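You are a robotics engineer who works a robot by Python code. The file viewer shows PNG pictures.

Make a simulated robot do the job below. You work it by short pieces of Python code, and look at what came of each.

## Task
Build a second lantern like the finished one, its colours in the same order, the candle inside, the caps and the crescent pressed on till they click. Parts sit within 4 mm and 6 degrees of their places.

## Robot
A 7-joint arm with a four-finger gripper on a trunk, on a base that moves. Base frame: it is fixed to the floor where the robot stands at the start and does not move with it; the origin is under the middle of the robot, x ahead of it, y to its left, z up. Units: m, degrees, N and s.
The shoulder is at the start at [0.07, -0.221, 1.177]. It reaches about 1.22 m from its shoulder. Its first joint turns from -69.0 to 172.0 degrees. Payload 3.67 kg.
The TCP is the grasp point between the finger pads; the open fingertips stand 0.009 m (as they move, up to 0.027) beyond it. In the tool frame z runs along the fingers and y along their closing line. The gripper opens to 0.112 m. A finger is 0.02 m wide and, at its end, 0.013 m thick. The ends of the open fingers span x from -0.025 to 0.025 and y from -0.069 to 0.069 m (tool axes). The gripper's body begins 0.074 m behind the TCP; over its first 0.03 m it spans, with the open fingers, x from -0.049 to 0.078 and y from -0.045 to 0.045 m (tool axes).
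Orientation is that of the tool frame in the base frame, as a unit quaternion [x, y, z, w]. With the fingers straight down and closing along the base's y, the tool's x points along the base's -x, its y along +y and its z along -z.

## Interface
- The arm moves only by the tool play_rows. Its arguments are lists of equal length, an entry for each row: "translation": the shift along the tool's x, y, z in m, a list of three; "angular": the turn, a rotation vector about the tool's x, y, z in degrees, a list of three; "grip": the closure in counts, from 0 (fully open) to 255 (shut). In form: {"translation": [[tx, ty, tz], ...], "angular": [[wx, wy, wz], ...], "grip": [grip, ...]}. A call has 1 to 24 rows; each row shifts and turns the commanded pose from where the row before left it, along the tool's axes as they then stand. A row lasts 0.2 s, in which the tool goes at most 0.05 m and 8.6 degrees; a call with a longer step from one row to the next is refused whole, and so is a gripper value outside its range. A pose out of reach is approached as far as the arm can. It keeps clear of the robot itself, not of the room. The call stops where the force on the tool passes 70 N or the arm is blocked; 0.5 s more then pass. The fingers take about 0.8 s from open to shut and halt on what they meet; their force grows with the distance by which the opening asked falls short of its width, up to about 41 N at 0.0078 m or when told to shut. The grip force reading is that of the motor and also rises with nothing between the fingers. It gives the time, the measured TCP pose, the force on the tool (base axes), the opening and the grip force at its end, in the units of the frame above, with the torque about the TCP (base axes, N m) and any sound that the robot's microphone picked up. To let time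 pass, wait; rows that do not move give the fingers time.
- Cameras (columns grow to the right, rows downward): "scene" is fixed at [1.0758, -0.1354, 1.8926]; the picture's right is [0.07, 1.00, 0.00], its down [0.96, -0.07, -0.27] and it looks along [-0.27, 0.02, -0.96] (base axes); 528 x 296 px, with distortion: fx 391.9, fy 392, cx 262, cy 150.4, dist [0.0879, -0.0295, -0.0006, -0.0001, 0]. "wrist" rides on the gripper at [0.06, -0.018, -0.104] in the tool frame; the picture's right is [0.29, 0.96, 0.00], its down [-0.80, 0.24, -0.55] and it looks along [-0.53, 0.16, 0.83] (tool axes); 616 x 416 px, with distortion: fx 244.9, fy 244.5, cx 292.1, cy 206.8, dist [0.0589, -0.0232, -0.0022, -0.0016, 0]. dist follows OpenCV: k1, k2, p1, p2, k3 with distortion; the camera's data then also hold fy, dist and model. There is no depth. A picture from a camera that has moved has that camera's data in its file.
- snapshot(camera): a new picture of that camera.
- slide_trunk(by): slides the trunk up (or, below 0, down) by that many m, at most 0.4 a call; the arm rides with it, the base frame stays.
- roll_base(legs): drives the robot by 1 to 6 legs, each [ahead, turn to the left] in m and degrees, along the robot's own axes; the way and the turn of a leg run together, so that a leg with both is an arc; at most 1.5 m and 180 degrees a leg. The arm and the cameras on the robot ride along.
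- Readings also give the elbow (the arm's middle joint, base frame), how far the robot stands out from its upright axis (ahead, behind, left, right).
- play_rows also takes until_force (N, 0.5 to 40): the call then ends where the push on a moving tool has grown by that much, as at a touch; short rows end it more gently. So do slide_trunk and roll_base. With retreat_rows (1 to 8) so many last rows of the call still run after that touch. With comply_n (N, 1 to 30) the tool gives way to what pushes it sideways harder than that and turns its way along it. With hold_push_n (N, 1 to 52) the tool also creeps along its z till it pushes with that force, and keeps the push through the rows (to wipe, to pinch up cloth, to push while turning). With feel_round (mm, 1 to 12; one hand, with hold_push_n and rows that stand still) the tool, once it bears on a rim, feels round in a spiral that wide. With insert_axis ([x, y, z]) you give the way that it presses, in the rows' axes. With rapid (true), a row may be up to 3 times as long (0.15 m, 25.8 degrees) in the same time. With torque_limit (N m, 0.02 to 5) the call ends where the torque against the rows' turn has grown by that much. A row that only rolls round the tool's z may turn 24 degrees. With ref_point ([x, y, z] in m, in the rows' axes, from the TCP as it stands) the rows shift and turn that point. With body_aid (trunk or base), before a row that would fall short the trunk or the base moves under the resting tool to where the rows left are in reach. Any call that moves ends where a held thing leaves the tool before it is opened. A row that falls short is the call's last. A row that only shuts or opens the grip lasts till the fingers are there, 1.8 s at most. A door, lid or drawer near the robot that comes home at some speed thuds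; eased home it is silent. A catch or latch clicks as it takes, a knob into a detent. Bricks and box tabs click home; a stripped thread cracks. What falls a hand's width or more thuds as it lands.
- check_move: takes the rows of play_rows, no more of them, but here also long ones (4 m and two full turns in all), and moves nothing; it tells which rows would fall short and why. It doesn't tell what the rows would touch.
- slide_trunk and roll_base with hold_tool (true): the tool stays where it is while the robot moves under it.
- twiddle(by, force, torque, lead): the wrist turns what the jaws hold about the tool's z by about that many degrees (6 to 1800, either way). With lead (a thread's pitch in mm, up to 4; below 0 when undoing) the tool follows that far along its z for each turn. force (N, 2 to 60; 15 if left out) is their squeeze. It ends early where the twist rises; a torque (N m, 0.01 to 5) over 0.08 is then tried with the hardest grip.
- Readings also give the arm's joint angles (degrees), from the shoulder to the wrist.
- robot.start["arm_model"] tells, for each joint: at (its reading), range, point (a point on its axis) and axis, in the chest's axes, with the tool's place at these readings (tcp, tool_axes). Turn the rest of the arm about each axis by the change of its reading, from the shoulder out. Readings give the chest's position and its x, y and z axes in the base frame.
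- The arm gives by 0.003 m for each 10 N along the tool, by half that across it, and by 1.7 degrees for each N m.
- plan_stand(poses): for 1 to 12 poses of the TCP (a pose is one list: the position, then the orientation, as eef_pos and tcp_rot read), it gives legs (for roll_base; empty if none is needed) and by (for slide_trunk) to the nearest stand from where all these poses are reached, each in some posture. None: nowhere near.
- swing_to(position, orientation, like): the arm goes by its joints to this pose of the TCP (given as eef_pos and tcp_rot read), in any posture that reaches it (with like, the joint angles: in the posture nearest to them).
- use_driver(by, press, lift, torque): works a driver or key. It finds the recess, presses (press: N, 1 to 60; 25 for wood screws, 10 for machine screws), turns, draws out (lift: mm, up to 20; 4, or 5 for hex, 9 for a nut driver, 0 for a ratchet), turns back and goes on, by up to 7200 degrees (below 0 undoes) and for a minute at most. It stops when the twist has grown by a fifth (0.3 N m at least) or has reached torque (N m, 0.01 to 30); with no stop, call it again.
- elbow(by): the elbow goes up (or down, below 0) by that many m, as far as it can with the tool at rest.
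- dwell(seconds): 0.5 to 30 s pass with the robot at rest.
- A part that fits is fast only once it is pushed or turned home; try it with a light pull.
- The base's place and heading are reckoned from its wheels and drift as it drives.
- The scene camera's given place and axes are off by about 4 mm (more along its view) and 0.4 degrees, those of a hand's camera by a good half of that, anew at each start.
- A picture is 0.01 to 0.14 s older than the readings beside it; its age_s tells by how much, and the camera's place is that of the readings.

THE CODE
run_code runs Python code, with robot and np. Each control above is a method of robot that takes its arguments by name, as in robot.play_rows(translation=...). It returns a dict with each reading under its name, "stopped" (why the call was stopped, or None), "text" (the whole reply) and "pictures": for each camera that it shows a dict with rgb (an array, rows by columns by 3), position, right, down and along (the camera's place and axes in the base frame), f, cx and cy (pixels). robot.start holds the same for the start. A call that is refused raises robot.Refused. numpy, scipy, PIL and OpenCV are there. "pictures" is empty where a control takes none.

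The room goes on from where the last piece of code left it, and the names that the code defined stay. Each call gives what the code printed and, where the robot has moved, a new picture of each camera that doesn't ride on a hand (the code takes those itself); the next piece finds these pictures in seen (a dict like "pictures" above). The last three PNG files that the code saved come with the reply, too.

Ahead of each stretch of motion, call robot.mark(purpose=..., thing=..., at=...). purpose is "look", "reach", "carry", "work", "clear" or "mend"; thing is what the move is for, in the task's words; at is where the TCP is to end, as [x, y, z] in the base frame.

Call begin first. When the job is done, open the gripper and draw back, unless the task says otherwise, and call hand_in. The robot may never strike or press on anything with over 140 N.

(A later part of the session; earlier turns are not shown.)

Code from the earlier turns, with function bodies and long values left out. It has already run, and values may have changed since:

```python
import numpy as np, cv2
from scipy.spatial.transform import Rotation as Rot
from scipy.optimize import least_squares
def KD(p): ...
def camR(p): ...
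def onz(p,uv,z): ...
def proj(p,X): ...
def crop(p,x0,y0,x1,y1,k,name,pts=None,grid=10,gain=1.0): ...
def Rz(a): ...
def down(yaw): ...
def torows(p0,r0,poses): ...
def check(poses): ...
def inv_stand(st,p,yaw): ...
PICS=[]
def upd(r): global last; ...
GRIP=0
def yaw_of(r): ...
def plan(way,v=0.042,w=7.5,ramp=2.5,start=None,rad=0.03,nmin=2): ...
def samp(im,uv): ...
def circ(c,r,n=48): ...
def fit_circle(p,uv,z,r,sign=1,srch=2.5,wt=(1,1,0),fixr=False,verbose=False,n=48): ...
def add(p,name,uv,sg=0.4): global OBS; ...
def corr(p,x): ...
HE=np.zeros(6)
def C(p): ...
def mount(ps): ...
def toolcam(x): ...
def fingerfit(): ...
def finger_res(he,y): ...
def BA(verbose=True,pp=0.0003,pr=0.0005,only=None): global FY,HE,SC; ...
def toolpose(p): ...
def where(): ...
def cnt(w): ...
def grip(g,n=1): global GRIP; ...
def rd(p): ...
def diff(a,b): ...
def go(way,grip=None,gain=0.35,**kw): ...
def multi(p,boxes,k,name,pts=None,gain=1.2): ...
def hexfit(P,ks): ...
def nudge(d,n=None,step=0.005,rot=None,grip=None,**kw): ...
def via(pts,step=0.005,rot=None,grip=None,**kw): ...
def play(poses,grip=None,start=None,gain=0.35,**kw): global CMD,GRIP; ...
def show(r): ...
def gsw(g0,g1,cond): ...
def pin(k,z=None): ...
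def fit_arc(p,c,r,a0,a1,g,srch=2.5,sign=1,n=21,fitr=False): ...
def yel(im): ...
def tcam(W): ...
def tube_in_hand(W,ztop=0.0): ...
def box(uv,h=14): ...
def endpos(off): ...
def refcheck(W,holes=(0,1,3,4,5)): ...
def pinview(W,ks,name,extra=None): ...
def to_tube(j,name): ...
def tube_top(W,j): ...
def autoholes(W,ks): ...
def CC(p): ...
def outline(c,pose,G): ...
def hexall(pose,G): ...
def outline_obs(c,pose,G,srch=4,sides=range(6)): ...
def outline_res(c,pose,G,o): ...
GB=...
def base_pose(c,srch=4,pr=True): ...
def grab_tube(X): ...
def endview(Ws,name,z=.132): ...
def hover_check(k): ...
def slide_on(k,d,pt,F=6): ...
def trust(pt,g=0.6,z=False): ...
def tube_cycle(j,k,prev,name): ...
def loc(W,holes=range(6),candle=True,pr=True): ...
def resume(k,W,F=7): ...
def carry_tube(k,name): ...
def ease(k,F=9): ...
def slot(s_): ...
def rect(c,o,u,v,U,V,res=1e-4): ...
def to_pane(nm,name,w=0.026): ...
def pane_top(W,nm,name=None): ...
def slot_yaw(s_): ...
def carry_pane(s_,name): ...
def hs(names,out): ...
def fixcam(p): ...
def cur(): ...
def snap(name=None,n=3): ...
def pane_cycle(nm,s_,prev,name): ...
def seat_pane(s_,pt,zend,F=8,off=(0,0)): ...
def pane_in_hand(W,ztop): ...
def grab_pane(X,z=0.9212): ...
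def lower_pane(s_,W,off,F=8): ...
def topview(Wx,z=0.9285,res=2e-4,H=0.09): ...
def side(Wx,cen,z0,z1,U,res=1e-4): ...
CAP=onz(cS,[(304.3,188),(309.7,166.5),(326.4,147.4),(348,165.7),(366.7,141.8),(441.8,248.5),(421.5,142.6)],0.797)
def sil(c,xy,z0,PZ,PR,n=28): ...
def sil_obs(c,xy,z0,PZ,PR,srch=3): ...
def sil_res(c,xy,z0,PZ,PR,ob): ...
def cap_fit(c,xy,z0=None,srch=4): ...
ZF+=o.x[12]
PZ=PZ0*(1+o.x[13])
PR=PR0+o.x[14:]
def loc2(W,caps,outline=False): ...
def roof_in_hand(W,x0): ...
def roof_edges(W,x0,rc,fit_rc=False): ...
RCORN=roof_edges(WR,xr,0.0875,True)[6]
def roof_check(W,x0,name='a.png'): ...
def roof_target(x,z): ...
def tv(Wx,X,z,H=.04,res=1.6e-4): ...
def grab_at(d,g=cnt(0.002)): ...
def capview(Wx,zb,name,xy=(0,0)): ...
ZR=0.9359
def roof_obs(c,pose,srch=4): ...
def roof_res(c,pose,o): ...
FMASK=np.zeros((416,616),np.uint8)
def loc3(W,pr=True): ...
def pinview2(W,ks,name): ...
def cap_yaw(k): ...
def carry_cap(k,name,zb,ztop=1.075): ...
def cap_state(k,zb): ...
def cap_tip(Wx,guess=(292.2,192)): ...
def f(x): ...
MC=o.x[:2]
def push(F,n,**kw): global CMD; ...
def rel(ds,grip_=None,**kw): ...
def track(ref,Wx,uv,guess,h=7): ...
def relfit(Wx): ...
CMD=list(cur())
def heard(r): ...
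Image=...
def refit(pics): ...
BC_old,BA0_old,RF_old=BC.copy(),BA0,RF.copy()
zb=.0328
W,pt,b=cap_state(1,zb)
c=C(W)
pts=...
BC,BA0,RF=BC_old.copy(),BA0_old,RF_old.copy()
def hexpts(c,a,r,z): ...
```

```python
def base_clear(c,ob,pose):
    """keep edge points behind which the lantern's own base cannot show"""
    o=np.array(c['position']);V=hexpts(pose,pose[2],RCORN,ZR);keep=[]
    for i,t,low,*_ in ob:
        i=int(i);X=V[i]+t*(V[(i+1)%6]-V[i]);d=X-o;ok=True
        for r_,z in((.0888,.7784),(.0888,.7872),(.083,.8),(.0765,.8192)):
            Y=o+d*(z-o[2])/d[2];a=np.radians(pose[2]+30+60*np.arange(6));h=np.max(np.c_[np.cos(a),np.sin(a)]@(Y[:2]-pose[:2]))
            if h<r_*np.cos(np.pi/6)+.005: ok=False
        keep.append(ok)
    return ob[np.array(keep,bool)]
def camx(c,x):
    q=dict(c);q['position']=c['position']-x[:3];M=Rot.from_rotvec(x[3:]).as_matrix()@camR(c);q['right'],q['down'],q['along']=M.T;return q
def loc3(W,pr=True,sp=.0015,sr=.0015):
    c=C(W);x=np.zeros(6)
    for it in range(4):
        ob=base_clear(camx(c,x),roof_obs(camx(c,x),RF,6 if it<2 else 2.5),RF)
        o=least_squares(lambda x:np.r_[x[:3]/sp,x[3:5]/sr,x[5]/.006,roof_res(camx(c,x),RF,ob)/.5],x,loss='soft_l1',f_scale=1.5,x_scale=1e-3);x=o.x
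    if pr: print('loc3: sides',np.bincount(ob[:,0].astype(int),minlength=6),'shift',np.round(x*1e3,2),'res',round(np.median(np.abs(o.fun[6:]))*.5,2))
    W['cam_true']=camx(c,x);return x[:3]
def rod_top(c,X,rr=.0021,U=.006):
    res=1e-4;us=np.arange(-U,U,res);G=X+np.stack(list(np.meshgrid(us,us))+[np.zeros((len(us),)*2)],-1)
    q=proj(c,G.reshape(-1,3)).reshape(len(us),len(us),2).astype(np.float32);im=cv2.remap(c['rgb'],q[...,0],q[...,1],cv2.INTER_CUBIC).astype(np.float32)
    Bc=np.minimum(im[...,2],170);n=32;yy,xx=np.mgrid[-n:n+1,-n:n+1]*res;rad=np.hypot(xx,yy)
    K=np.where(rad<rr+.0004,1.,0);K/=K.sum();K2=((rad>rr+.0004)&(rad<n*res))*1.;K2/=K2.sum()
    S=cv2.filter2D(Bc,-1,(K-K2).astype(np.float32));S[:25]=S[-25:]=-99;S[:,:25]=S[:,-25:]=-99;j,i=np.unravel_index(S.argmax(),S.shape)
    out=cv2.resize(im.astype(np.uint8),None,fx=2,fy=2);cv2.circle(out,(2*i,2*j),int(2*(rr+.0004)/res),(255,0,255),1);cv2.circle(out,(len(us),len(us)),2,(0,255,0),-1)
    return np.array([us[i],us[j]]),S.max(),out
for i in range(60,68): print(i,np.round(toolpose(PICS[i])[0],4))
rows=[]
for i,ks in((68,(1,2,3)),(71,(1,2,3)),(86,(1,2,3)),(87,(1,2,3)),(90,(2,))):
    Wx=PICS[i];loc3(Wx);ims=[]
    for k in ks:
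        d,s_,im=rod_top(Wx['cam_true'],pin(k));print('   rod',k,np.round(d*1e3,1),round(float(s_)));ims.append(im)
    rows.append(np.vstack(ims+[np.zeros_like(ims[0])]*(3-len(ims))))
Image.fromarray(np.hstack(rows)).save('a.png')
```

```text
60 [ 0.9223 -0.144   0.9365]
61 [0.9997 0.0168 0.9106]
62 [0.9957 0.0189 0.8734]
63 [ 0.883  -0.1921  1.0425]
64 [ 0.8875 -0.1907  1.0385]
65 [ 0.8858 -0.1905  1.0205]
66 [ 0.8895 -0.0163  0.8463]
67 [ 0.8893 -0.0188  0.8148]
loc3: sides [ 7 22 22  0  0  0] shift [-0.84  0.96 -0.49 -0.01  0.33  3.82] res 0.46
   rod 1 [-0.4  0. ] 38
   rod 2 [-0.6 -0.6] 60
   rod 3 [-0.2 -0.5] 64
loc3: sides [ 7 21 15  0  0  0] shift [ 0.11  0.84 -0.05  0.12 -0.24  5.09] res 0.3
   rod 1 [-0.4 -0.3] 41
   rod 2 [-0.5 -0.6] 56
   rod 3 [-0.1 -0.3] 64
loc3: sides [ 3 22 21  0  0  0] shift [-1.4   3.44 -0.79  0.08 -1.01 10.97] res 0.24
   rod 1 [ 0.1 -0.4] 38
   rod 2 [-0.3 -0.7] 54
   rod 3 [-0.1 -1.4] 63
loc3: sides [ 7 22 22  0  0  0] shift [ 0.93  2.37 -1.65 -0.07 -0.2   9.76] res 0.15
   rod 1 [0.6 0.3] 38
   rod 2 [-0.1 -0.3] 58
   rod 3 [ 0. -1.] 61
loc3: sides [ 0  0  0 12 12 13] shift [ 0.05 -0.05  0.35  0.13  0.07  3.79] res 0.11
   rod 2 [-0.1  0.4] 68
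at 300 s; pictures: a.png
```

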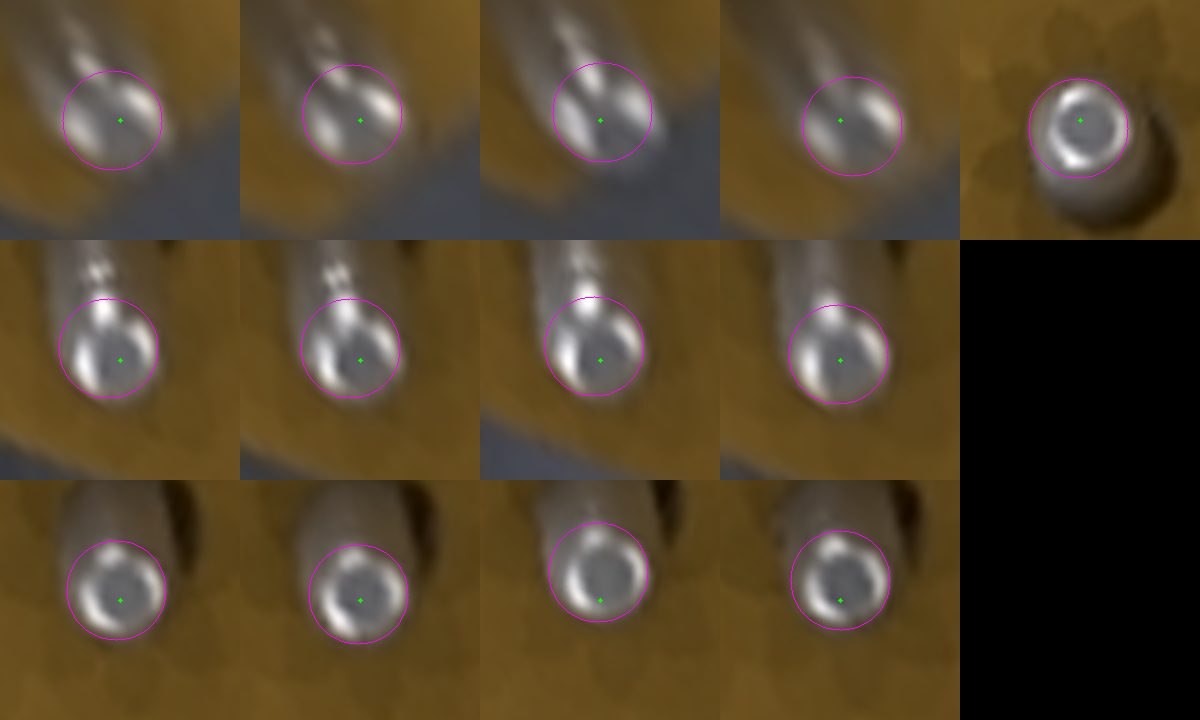

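```python
def cap_off(W,k,zb):
    sh=loc3(W);c=W['cam_true'];tcv=toolcam(HE);Rt=Rot.from_matrix(camR(c)@camR(tcv).T);tp=c['position']-Rt.apply(tcv['position'])
    b=tp+Rt.apply([0,0,zb]);ax=Rt.apply([0,0,1])
    print('cap end - rod xy',np.round((b-pin(k))[:2]*1e3,2),'above roof',round((b[2]-ZR)*1e3,1),'axis tilt deg',np.round(np.degrees(ax[:2]),2));return b-pin(k)
e=cap_off(W,1,zb)
for i in (68,72,73,76,81,85,86):
    print(i,end=' ');cap_off(PICS[i],4,.030)
```

```text
loc3: sides [ 0  0  0 12 12 13] shift [ 0.05 -0.05  0.35  0.13  0.07  3.79] res 0.11
cap end - rod xy [1.44 1.56] above roof 17.5 axis tilt deg [ 0.24 -0.22]
68 loc3: sides [ 7 22 22  0  0  0] shift [-0.84  0.96 -0.49 -0.01  0.33  3.82] res 0.46
cap end - rod xy [1.03 0.69] above roof 17.6 axis tilt deg [ 0.01 -0.13]
72 loc3: sides [ 7 22 21  0  0  0] shift [ 0.42  1.76 -0.83  0.08 -0.3   2.33] res 0.49
cap end - rod xy [ 0.65 -1.06] above roof 18.0 axis tilt deg [ 0.09 -0.1 ]
73 loc3: sides [ 6 22 22  0  0  0] shift [ 0.6   1.88 -1.6  -0.01 -0.12  7.4 ] res 0.26
cap end - rod xy [ 1.33 -2.21] above roof 17.9 axis tilt deg [-0.13  0.1 ]
76 loc3: sides [ 5 22 21  0  0  0] shift [-1.1   1.23 -0.66  0.04 -0.38  9.3 ] res 0.3
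cap end - rod xy [ 0.77 -0.12] above roof 16.9 axis tilt deg [-0.18  0.1 ]
81 loc3: sides [ 5 22 22  0  0  0] shift [-1.08  1.9  -0.86 -0.04 -0.31  8.57] res 0.37
cap end - rod xy [ 1.59 -0.98] above roof 16.6 axis tilt deg [ 0.22 -0.02]
85 loc3: sides [ 2 21 22  0  0  0] shift [-0.82  2.36 -0.5  -0.06 -0.36 12.66] res 0.22
cap end - rod xy [ 1.08 -1.42] above roof 2.5 axis tilt deg [ 0.01 -0.05]
86 loc3: sides [ 3 22 21  0  0  0] shift [-1.4   3.44 -0.79  0.08 -1.01 10.97] res 0.24
cap end - rod xy [ 1.13 -1.38] above roof 2.7 axis tilt deg [-0.1  -0.08]
at 300 s; pictures: none, as the robot has not moved
```

```python
ims=[]
for i in (87,90):
    Wx=PICS[i];loc3(Wx);c=Wx['cam_true'];X=pin(4,ZR+.0235)
    im=rect(c,X,np.array([1,0,0]),np.array([0,1,0]),.012,.012,4e-5);ims.append(im)
Wx=PICS[90];c=Wx['cam_true']
ims.append(rect(c,np.array([RF[0],RF[1],ZR+.0871]),np.array([1,0,0]),np.array([0,1,0]),.012,.012,4e-5))
Image.fromarray(np.hstack(ims)).save('a.png')
Wx=PICS[87];c=Wx['cam_true']
ims=[rect(c,np.array([RF[0],RF[1],ZR+.0871]),np.array([1,0,0]),np.array([0,1,0]),.012,.012,4e-5)]
for i in (65,):
    loc3(PICS[i]);c=PICS[i]['cam_true']
    for k in range(6):
        try:
            d,s_,im=rod_top(c,pin(k));print(i,'rod',k,np.round(d*1e3,1),round(float(s_)));ims.append(cv2.resize(im,(200,600)) if 0 else np.pad(im,((0,360),(0,0),(0,0))))
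        except Exception as ex: print(ex)
Image.fromarray(np.hstack(ims)).save('b.png')
```

```text
loc3: sides [ 7 22 22  0  0  0] shift [ 0.93  2.37 -1.65 -0.07 -0.2   9.76] res 0.15
loc3: sides [ 0  0  0 12 12 13] shift [ 0.05 -0.05  0.35  0.13  0.07  3.79] res 0.11
loc3: sides [ 2 22  6 22 18  0] shift [-0.2   0.49  0.03  0.06 -0.06 -2.26] res 0.14
65 rod 0 [3.4 1.3] 6
65 rod 1 [ 0.2 -0.1] 59
65 rod 2 [0. 0.] 64
65 rod 3 [-0.4  0. ] 66
65 rod 4 [-0.4  0. ] 71
65 rod 5 [-1.4 -1.8] 2
at 300 s; pictures: a.png
```

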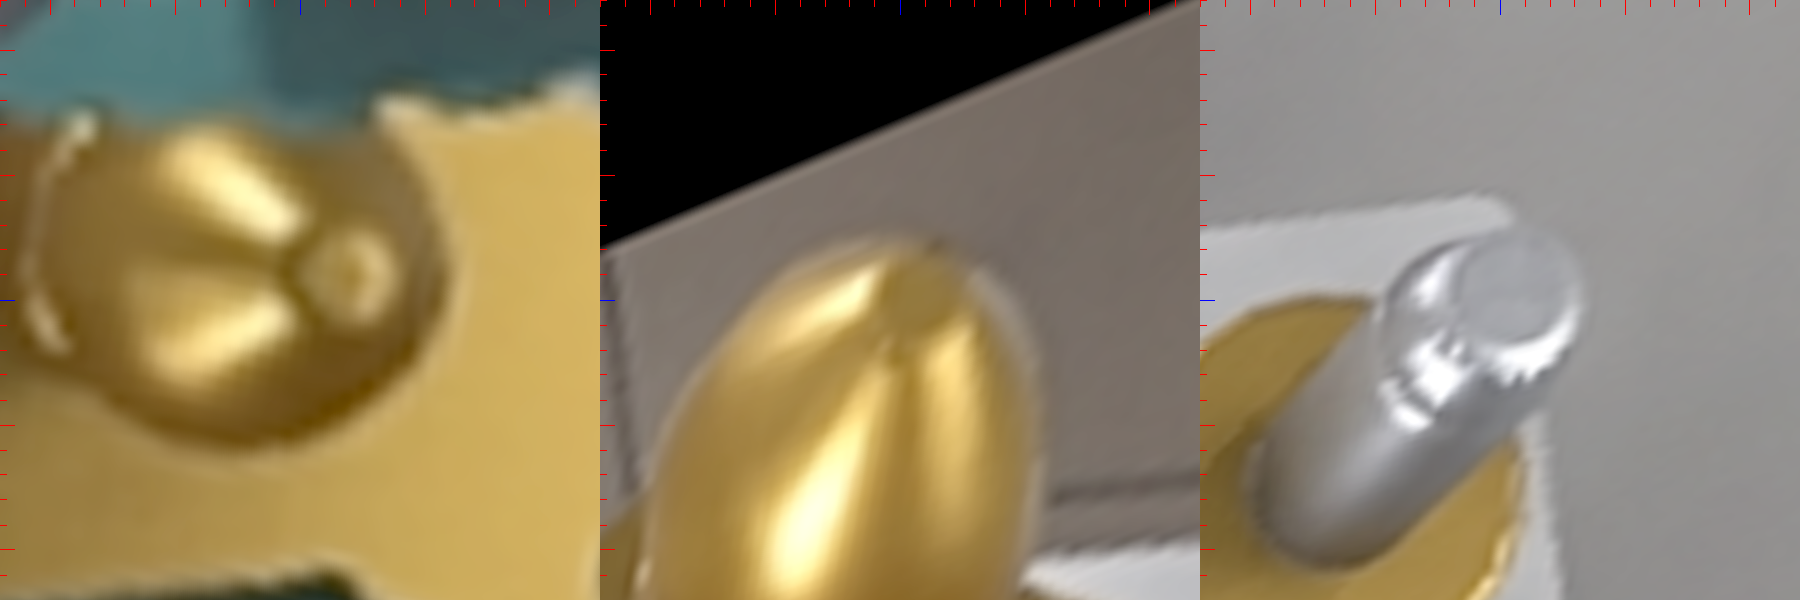

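```python
ROFF={1:np.array([.0002,-.0001,0]),2:np.array([-.0001,.0001,0]),3:np.array([-.0002,-.0002,0]),0:np.zeros(3),5:np.zeros(3),4:np.array([.0008,-.0001,0])}
d=-(e-ROFF[1]);d[2]=-.0025
r=rel([d*.6,d*.4],gain=0)
W=snap();e=cap_off(W,1,zb);print(np.round((e-ROFF[1])*1e3,2));print(rod_top(W['cam_true'],pin(2))[:2])
```

```text
t 300.7 F [-0.5, 0.6, 0.9] T [-0.04, 0.02, -0.02] w 0.0119 gf 35.3 []
tool [ 0.8921 -0.1242  0.9813] rpy [-0.15 -0.21 -8.16]
  vs commanded [-0.9  0.1 -2.4] [-0.14 -0.15 -0.2 ] joints [139.6, 10.6, -30.3, 120.9, 32.8, -22.0, -22.5]
pic 91
loc3: sides [ 0  1  0 13 13 12] shift [-0.42  0.69 -0.97  0.08  0.06 10.24] res 0.08
cap end - rod xy [-0.6  -0.21] above roof 13.6 axis tilt deg [ 0.18 -0.17]
[-0.8  -0.11  3.07]
(array([-0.0004,  0.0001]), np.float32(60.05352))
at 301 s; pictures: scene
```

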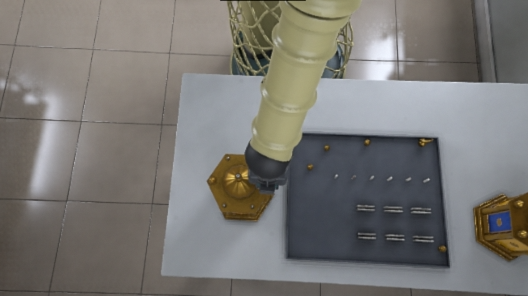

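```python
def push2(F,n,d=(0,0,0),**kw):
    global CMD
    t=CMD[1].inv().apply([d[0],d[1],0]).tolist()
    r=upd(robot.play_rows(translation=[t]+[[0,0,0]]*(n-1),angular=[[0,0,0]]*n,grip=[GRIP]*n,hold_push_n=F,**kw));show(r);m=where();CMD=[np.array([CMD[0][0]+d[0],CMD[0][1]+d[1],m[0][2]]),CMD[1]];return r
P=pin(1);robot.mark(purpose='work',thing='second cap',at=[P[0],P[1],ZR+zb])
r=push2(15,12,(.0006,.0001))
W=snap();e=cap_off(W,1,zb);capview(W,zb,'a.png')
```

```text
t 303.3 F [3.1, -1.7, 13.7] T [-0.02, 0.02, 0.02] w 0.0119 gf 35.0 ['mean force: [1.35, -0.49, 10.9]', 'heard: snap']
tool [ 0.8932 -0.1234  0.9687] rpy [-0.16 -0.41 -8.13]
pic 92
loc3: sides [ 0  0  0  7 11 11] shift [-0.6  -0.28 -1.06  0.27  0.07  3.08] res 0.15
cap end - rod xy [0.82 1.18] above roof 1.1 axis tilt deg [ 0.38 -0.2 ]
at 303 s; pictures: scene, a.png
```

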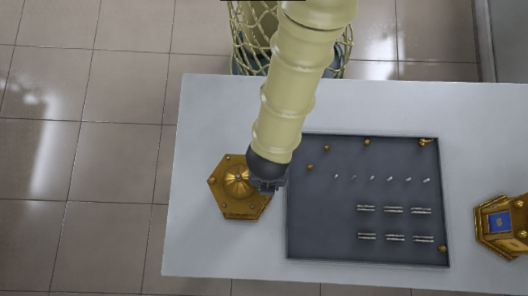

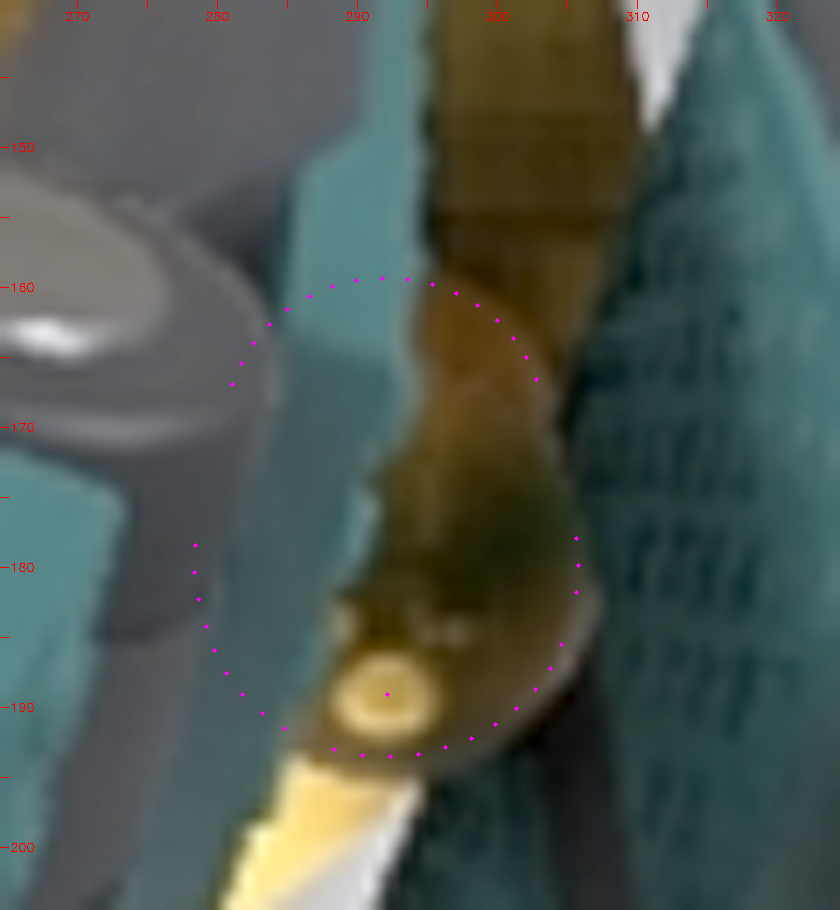

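```python
r=rel([(0,0,.004),(0,0,.003),(0,0,0),(0,0,0)],gain=0)
```

```text
t 304.2 F [-0.8, 0.7, -2.8] T [0.08, -0.01, -0.03] w 0.0119 gf 34.5 ['mean force: [-1.78, 0.41, -1.74]']
tool [ 0.8945 -0.1235  0.9674] rpy [ 0.01 -0.06 -8.07]
  vs commanded [ 0.9  0.7 -8.3] [ 0.03 -0.03 -0.11] joints [138.5, 11.7, -29.4, 120.5, 32.8, -20.8, -22.6]
at 304 s; pictures: scene
```

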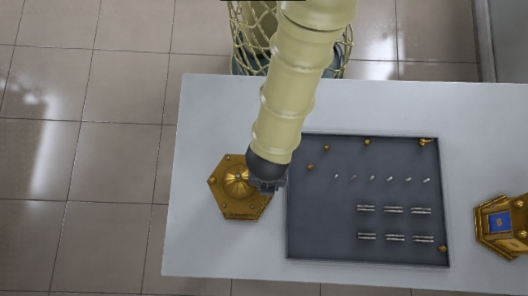

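```python
def release(name):
    global CMD
    p,R=cur();CMD=[np.array([CMD[0][0],CMD[0][1],p[2]+.001]),CMD[1]]
    robot.mark(purpose='clear',thing=name,at=[p[0],p[1],p[2]+.03])
    r=rel([(0,0,-.0005),(0,0,.003),(0,0,.009),(0,0,.016)],cnt(.019),gain=0.35)
    return r
def camat(p,R):
    t=toolcam(HE);q=dict(t);q['position']=np.array(p)+R.apply(t['position']);M=R.as_matrix()@camR(t);q['right'],q['down'],q['along']=M.T;return q
for pos,yw in(((1.06,.28,1.075),22),((1.06,.28,1.075),15),((1.07,.30,1.075),25),((1.07,.30,1.075),30)):
    q=proj(camat(pos,down(yw)),[[1.034,.51,1.025],[1.034,.51,1.075],[1.01,.51,1.05],[1.06,.51,1.05]]);print(pos,yw,np.round(q).tolist(),[bool(FMASK[min(int(v),415),min(int(u),615)]) for u,v in q])
r=release('second cap');print(heard(r))
Wr=snap();loc3(Wr)
for k in (2,0): print(k,rod_top(Wr['cam_true'],pin(k))[:2])
```

```text
(1.06, 0.28, 1.075) 22 [[503.0, 283.0], [550.0, 337.0], [555.0, 293.0], [494.0, 321.0]] [False, False, False, True]
(1.06, 0.28, 1.075) 15 [[532.0, 265.0], [589.0, 317.0], [591.0, 270.0], [526.0, 306.0]] [False, False, False, False]
(1.07, 0.3, 1.075) 25 [[492.0, 275.0], [538.0, 329.0], [545.0, 285.0], [481.0, 313.0]] [False, False, False, True]
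(1.07, 0.3, 1.075) 30 [[473.0, 286.0], [513.0, 340.0], [522.0, 299.0], [461.0, 322.0]] [False, True, False, True]
t 305.7 F [-0.1, 0.6, -0.6] T [-0.03, 0.01, -0.01] w 0.0188 gf 0.0 []
tool [ 0.8943 -0.1235  0.9971] rpy [ 0.14 -0.22 -8.1 ]
  vs commanded [0.7 0.8 1.2] [ 0.14 -0.2  -0.14] joints [140.9, 9.7, -31.0, 120.9, 32.0, -23.7, -21.7]

pic 93
loc3: sides [ 0  1  0 13 12 13] shift [ 0.62  0.27 -1.69 -0.22  0.21  6.  ] res 0.11
2 (array([-0.0002,  0.0002]), np.float32(68.30568))
0 (array([-0.0029,  0.0031]), np.float32(6.8838534))
at 306 s; pictures: scene
```

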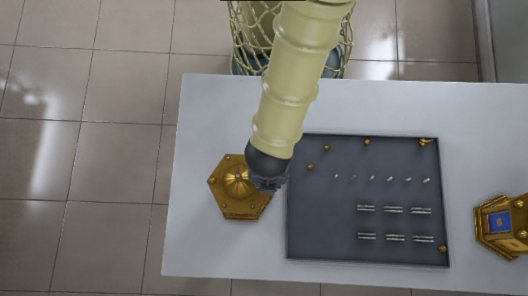

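```python
c5=CAP[5];robot.mark(purpose='reach',thing='third cap',at=[c5[0],c5[1],.822])
x,y,z=CMD[0]
r=go([((x+.005,y+.02,1.07),CMD[1],0.06),((1.062,.285,1.07),down(18))],grip=cnt(.022))
W=snap();Wm=W
Image.fromarray(W['rgb']).resize((1232,832),Image.LANCZOS).save('b.png')
crop(W,470,220,616,370,7,'a.png',pts=proj(C(W),[[MC[0],MC[1],z] for z in(1.0126,1.023,1.07)]))
```

```text
t 309.0 F [0.9, 1.0, 0.3] T [-0.02, -0.02, -0.02] w 0.0215 gf 0.1 []
tool [1.0614 0.2878 1.0721] rpy [-0.17  0.35 17.83]
  vs commanded [-0.6  2.8  2.1] [-0.27  0.29 -0.17] joints [126.0, -12.1, -18.7, 76.8, 27.1, -55.1, -6.1]
pic 94
at 309 s; pictures: scene, b.png, a.png
```

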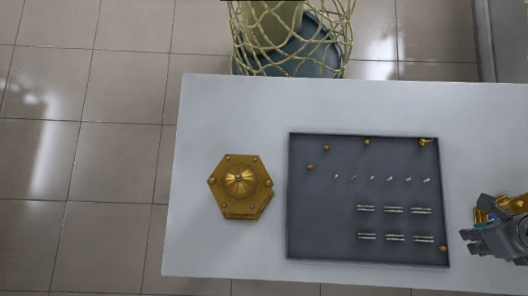

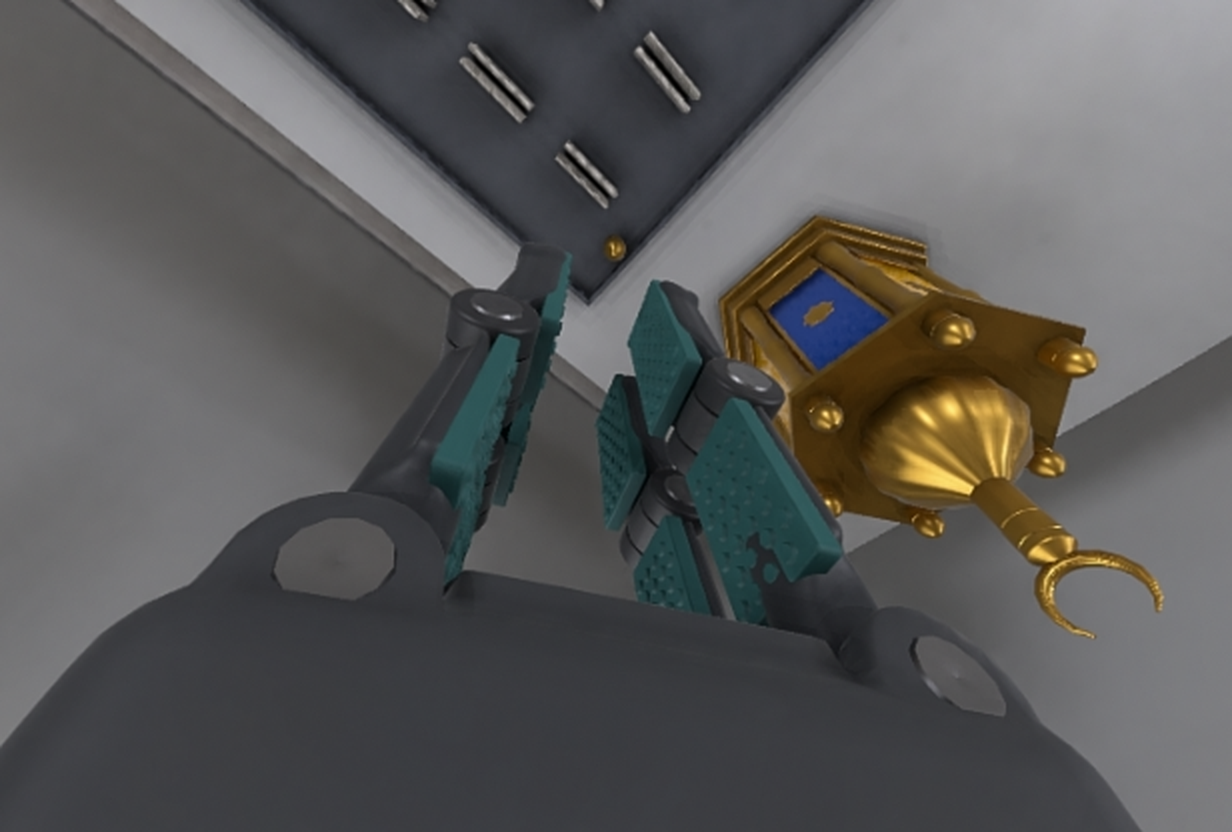

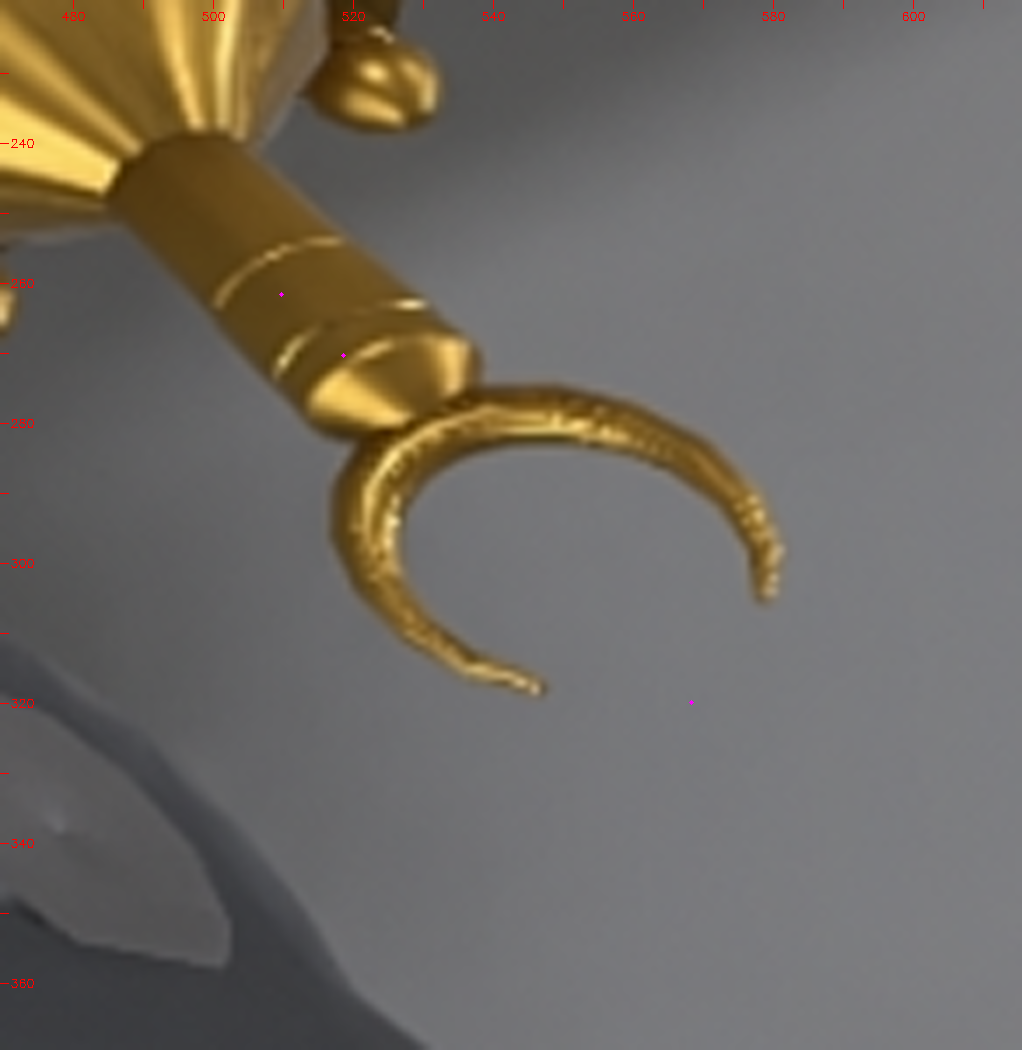

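```python
c=C(W)
for z in np.arange(1.058,1.072,.002):
    T=onz(c,np.array([[547.0,318.0],[579.0,305.0]]),z);m=T.mean(0);d=T[1]-T[0];print(round(z,3),np.round((m[:2]-MC[:2])*1e3,1),round(np.degrees(np.arctan2(d[1],d[0]))%180,1),round(np.linalg.norm(d)*1e3,1))
print(cap_fit(c,CAP[5]),CAP[5])
im=rect(c,np.array([c5[0],c5[1],.794]),np.array([1,0,0]),np.array([0,1,0]),.06,.06,1.2e-4);Image.fromarray(im).save('a.png')
```

```text
1.058 [ 0.1 14. ] 171.0 22.4
1.06 [-0.3  9.4] 171.0 22.1
1.062 [-0.8  4.8] 171.0 21.7
1.064 [-1.2  0.2] 171.0 21.3
1.066 [-1.6 -4.4] 171.0 20.9
1.068 [-2.  -9.1] 171.0 20.5
1.07 [ -2.4 -13.7] 171.0 20.2
1.072 [ -2.8 -18.3] 171.0 19.8
(array([1.078 , 0.3275]), np.float64(1.0812395637865353), np.int64(27)) [1.0795 0.3266 0.797 ]
at 309 s; pictures: a.png
```

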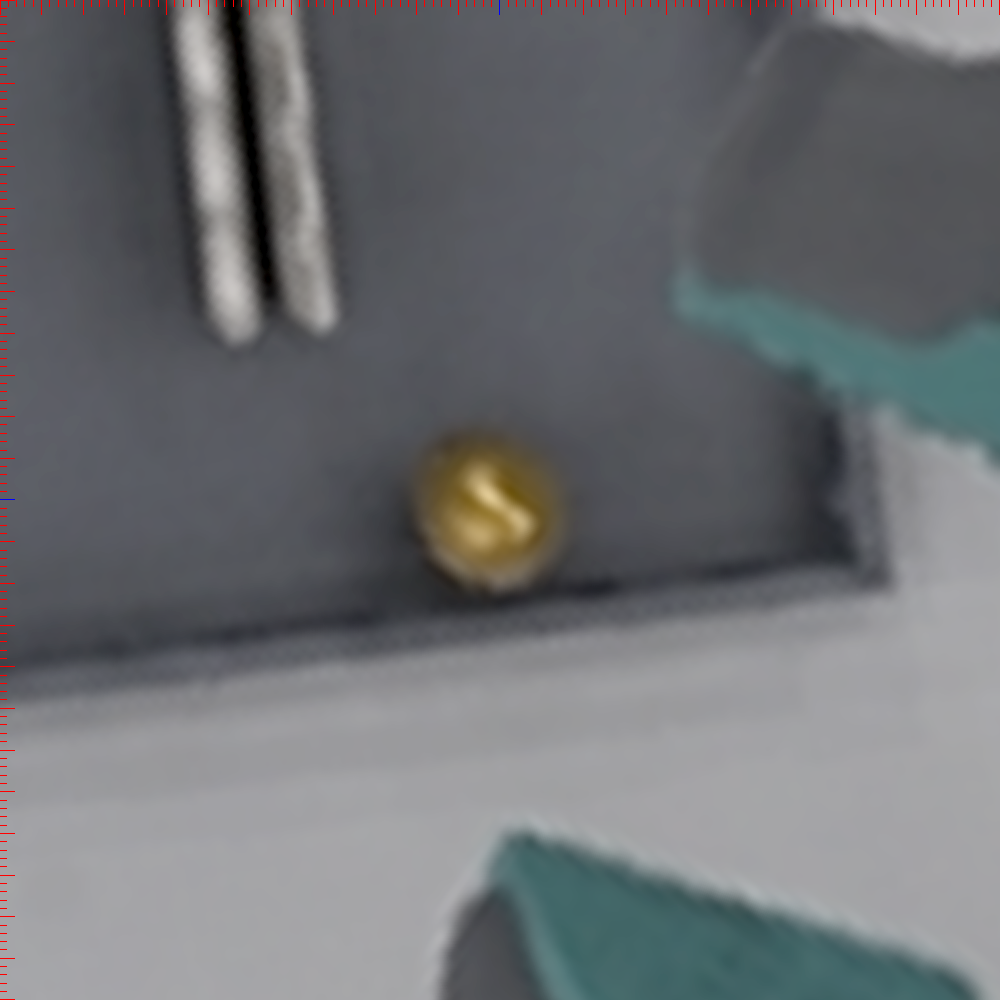

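```python
Y=down(cap_yaw(5));c5=np.array([1.079,.327])
r=go([((c5[0],c5[1],.93),Y,0.04),((c5[0],c5[1],.849),Y)])
W=snap();c=C(W);y_,e_,n=cap_fit(c,c5);p,R=toolpose(W);print('cap',y_,e_,n,'cap-tool',np.round((y_-p[:2])*1e3,1),p)
Image.fromarray(W['rgb']).resize((1232,832),Image.LANCZOS).save('b.png')
q=proj(c,[y_[0],y_[1],.797]);crop(W,*box(q,30),14,'a.png',pts=np.vstack([sil(c,y_,ZF,PZ,PR,40)[0],proj(c,[y_[0],y_[1],ZF+.0235])]),gain=1.3,grid=5)
```

```text
t 311.4 F [-0.5, -0.3, -0.3] T [0.0, -0.01, 0.0] w 0.0215 gf 0.0 []
tool [1.0783 0.3281 0.85  ] rpy [ 0.01 -0.01 52.49]
  vs commanded [-0.7  1.1  1. ] [ 0.01  0.   -0.26] joints [107.3, -7.5, -11.5, 64.7, 18.9, -44.6, -32.4]
pic 95
cap [1.0789 0.3279] 0.7281602490053074 28 cap-tool [ 0.5 -0.2] [1.0783 0.3281 0.85  ]
at 311 s; pictures: scene, b.png, a.png
```

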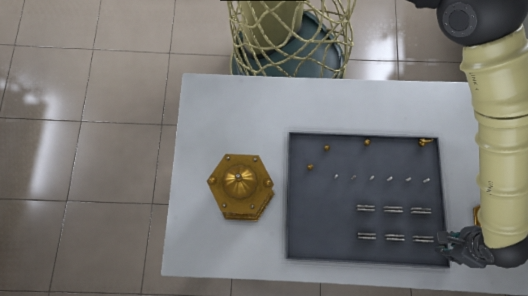

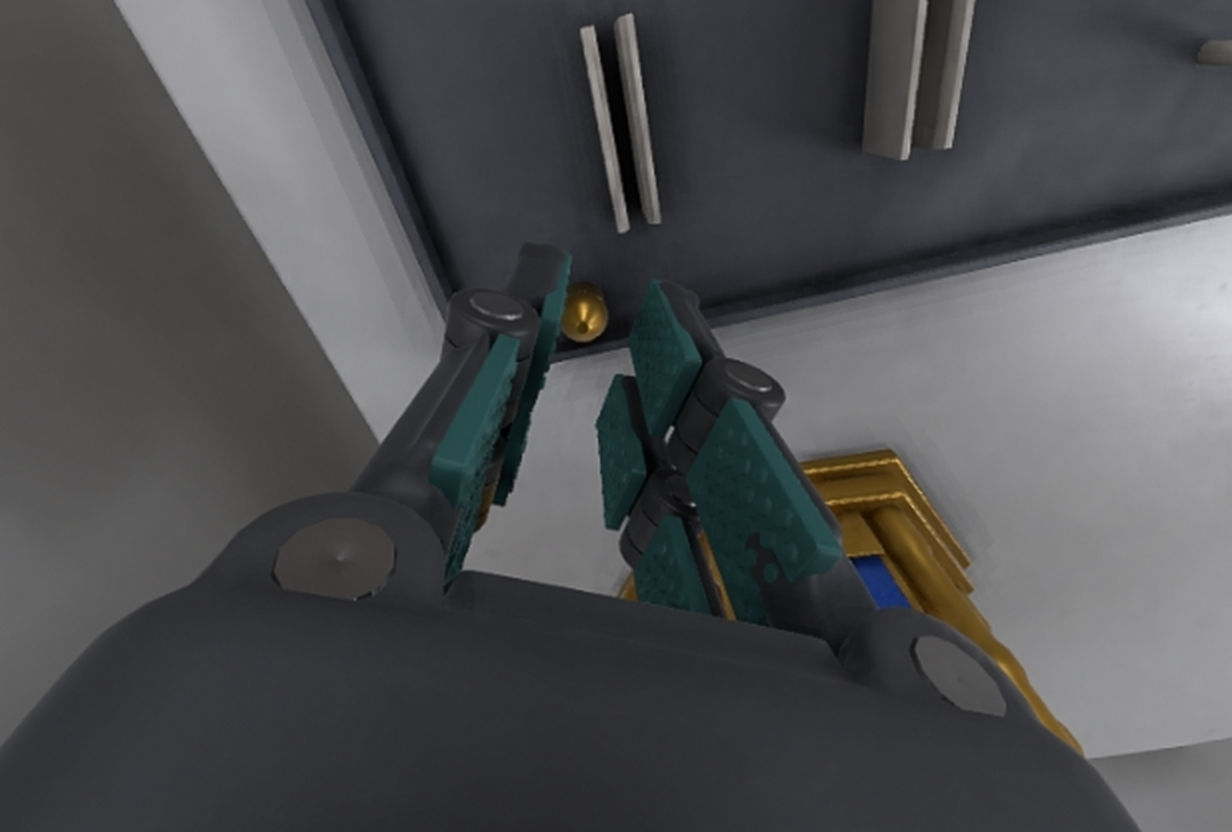

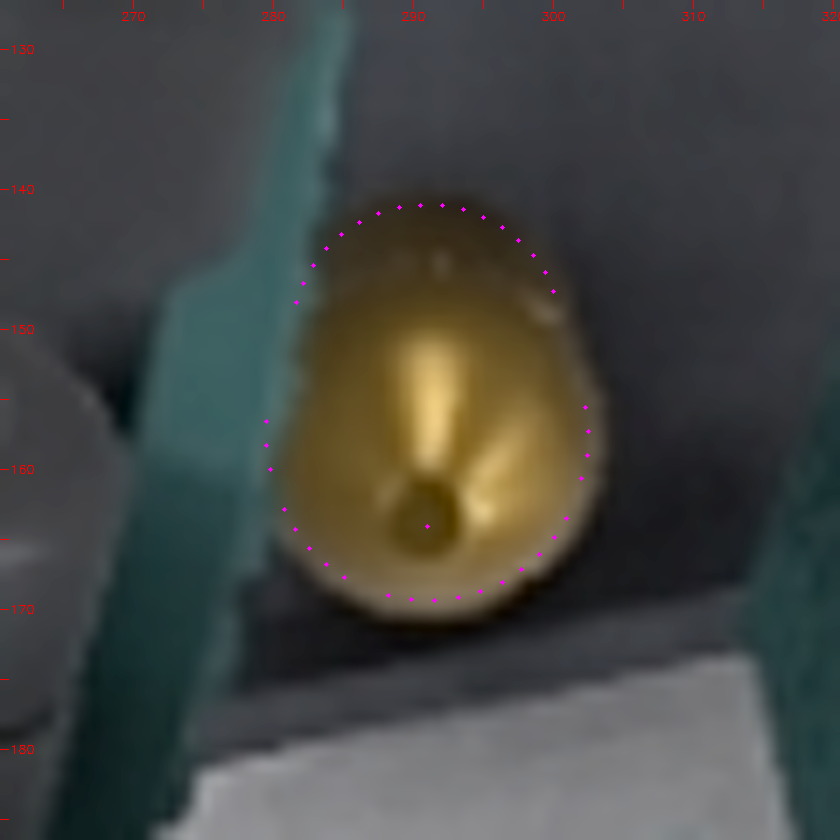

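```python
r=rel([(.0005,-.0002,-.010),(0,0,-.009),(0,0,-.005),(0,0,-.0025)],gain=0,until_force=4)
W=snap();c=C(W);p,R=toolpose(W);print(p)
capview(W,p[2]-ZF,'a.png')
tc=tcam(W);print('expected tip px',[(z,np.round(proj(tc,[0,0,z-.0235]),1)) for z in(.036,.037,.038,.039)])
```

```text
t 313.0 F [-0.3, -0.6, -0.1] T [0.0, -0.03, 0.0] w 0.0215 gf 0.1 []
tool [1.0784 0.3272 0.8225] rpy [ 0.04  0.05 52.57]
  vs commanded [-1.   0.3 -0.2] [-0.02  0.06 -0.14] joints [105.0, -7.2, -11.3, 63.2, 18.7, -43.7, -32.2]
pic 96
[1.0784 0.3272 0.8225]
expected tip px [(0.036, array([292.1, 186.2])), (0.037, array([292.1, 185.3])), (0.038, array([292.1, 184.4])), (0.039, array([292.1, 183.5]))]
at 313 s; pictures: scene, a.png
```

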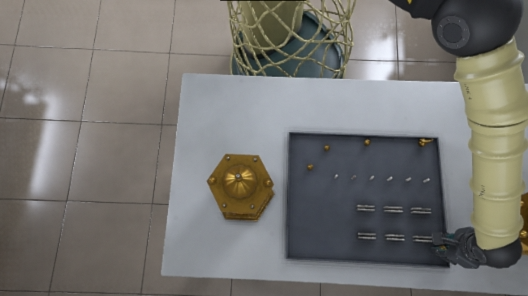

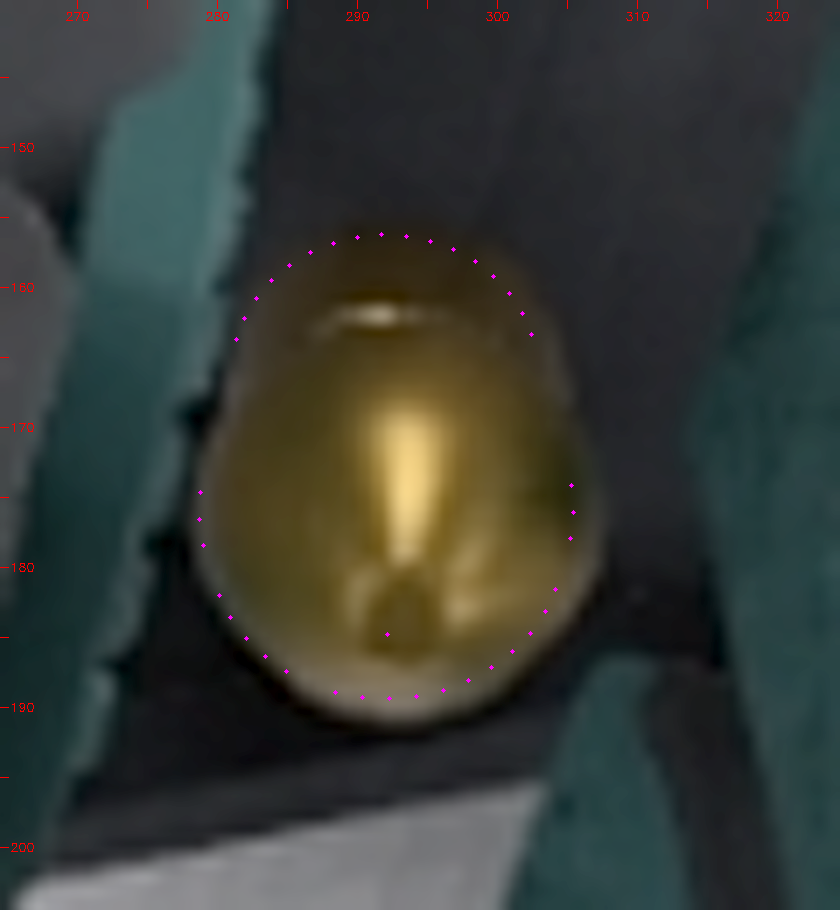

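```python
r=rel([(0,0,-.0007),(0,0,0)],[GRIP,cnt(.002)],gain=0)
W=snap();capview(W,.037,'a.png')
```

```text
t 313.7 F [1.1, 0.4, -0.2] T [0.01, 0.0, -0.04] w 0.0124 gf 40.9 []
tool [1.08   0.3279 0.8218] rpy [-0.03 -0.   52.96]
  vs commanded [ 0.6  0.9 -0.1] [-0.02 -0.02  0.25] joints [104.9, -7.1, -11.2, 63.0, 18.5, -43.7, -32.6]
pic 97
at 314 s; pictures: scene, a.png
```

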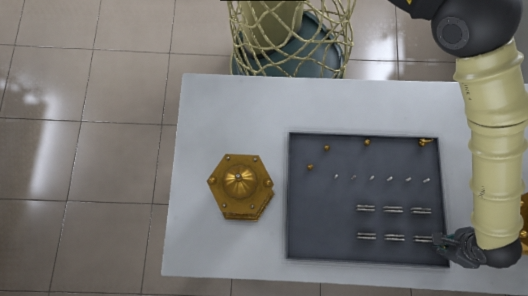

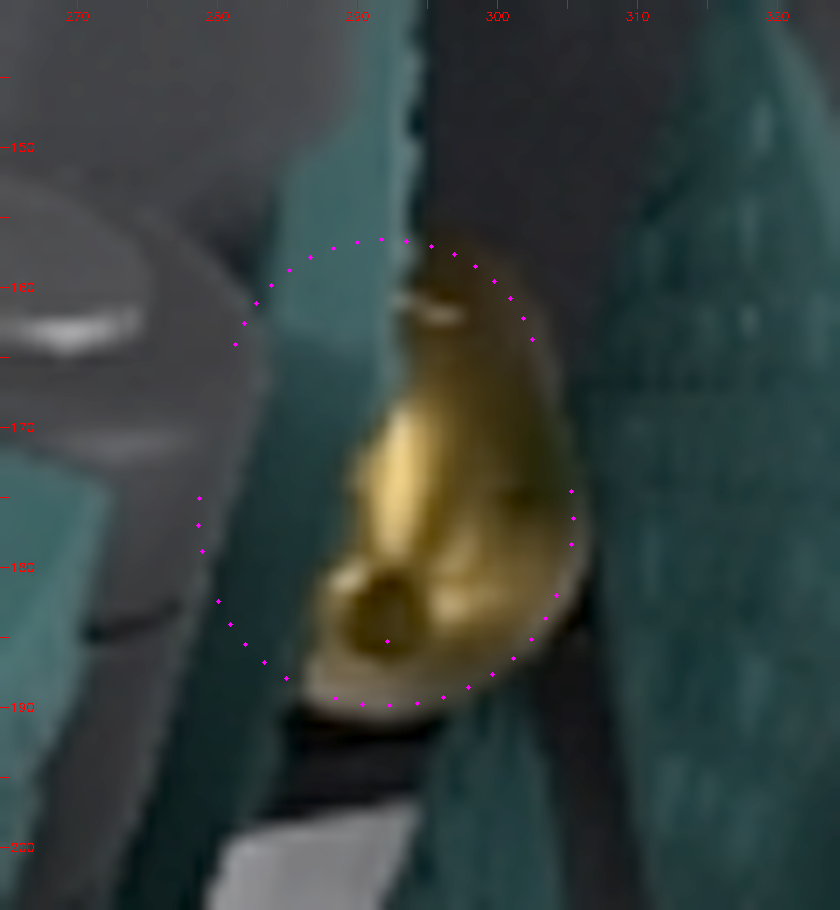

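```python
zb=.0378
r=carry_cap(5,'third cap',zb,ztop=1.06)
W=snap();e=cap_off(W,5,zb);capview(W,zb,'a.png')
for k in (2,3,0):print(k,rod_top(W['cam_true'],pin(k))[:2])
Image.fromarray(W['rgb']).resize((1232,832),Image.LANCZOS).save('b.png')
```

```text
t 319.4 F [-0.1, -0.5, -0.1] T [-0.02, 0.01, -0.03] w 0.0124 gf 40.1 []
tool [ 0.9388 -0.23    0.9926] rpy [ 0.02  0.12 52.94]
  vs commanded [0.4 2.6 1.4] [-0.08  0.08  0.2 ] joints [145.3, 25.0, -33.7, 112.9, 3.7, -25.3, -67.3]
pic 98
loc3: sides [ 0  7 20 22  0  0] shift [ 0.05  0.26  0.88 -0.55  0.17  5.95] res 0.18
cap end - rod xy [-0.11  2.33] above roof 18.0 axis tilt deg [-0.09 -0.12]
2 (array([-0.0002,  0.0003]), np.float32(50.73484))
3 (array([ 0.0002, -0.0005]), np.float32(64.26456))
0 (array([-0.0012, -0.002 ]), np.float32(12.4197855))
at 319 s; pictures: scene, a.png, b.png
```

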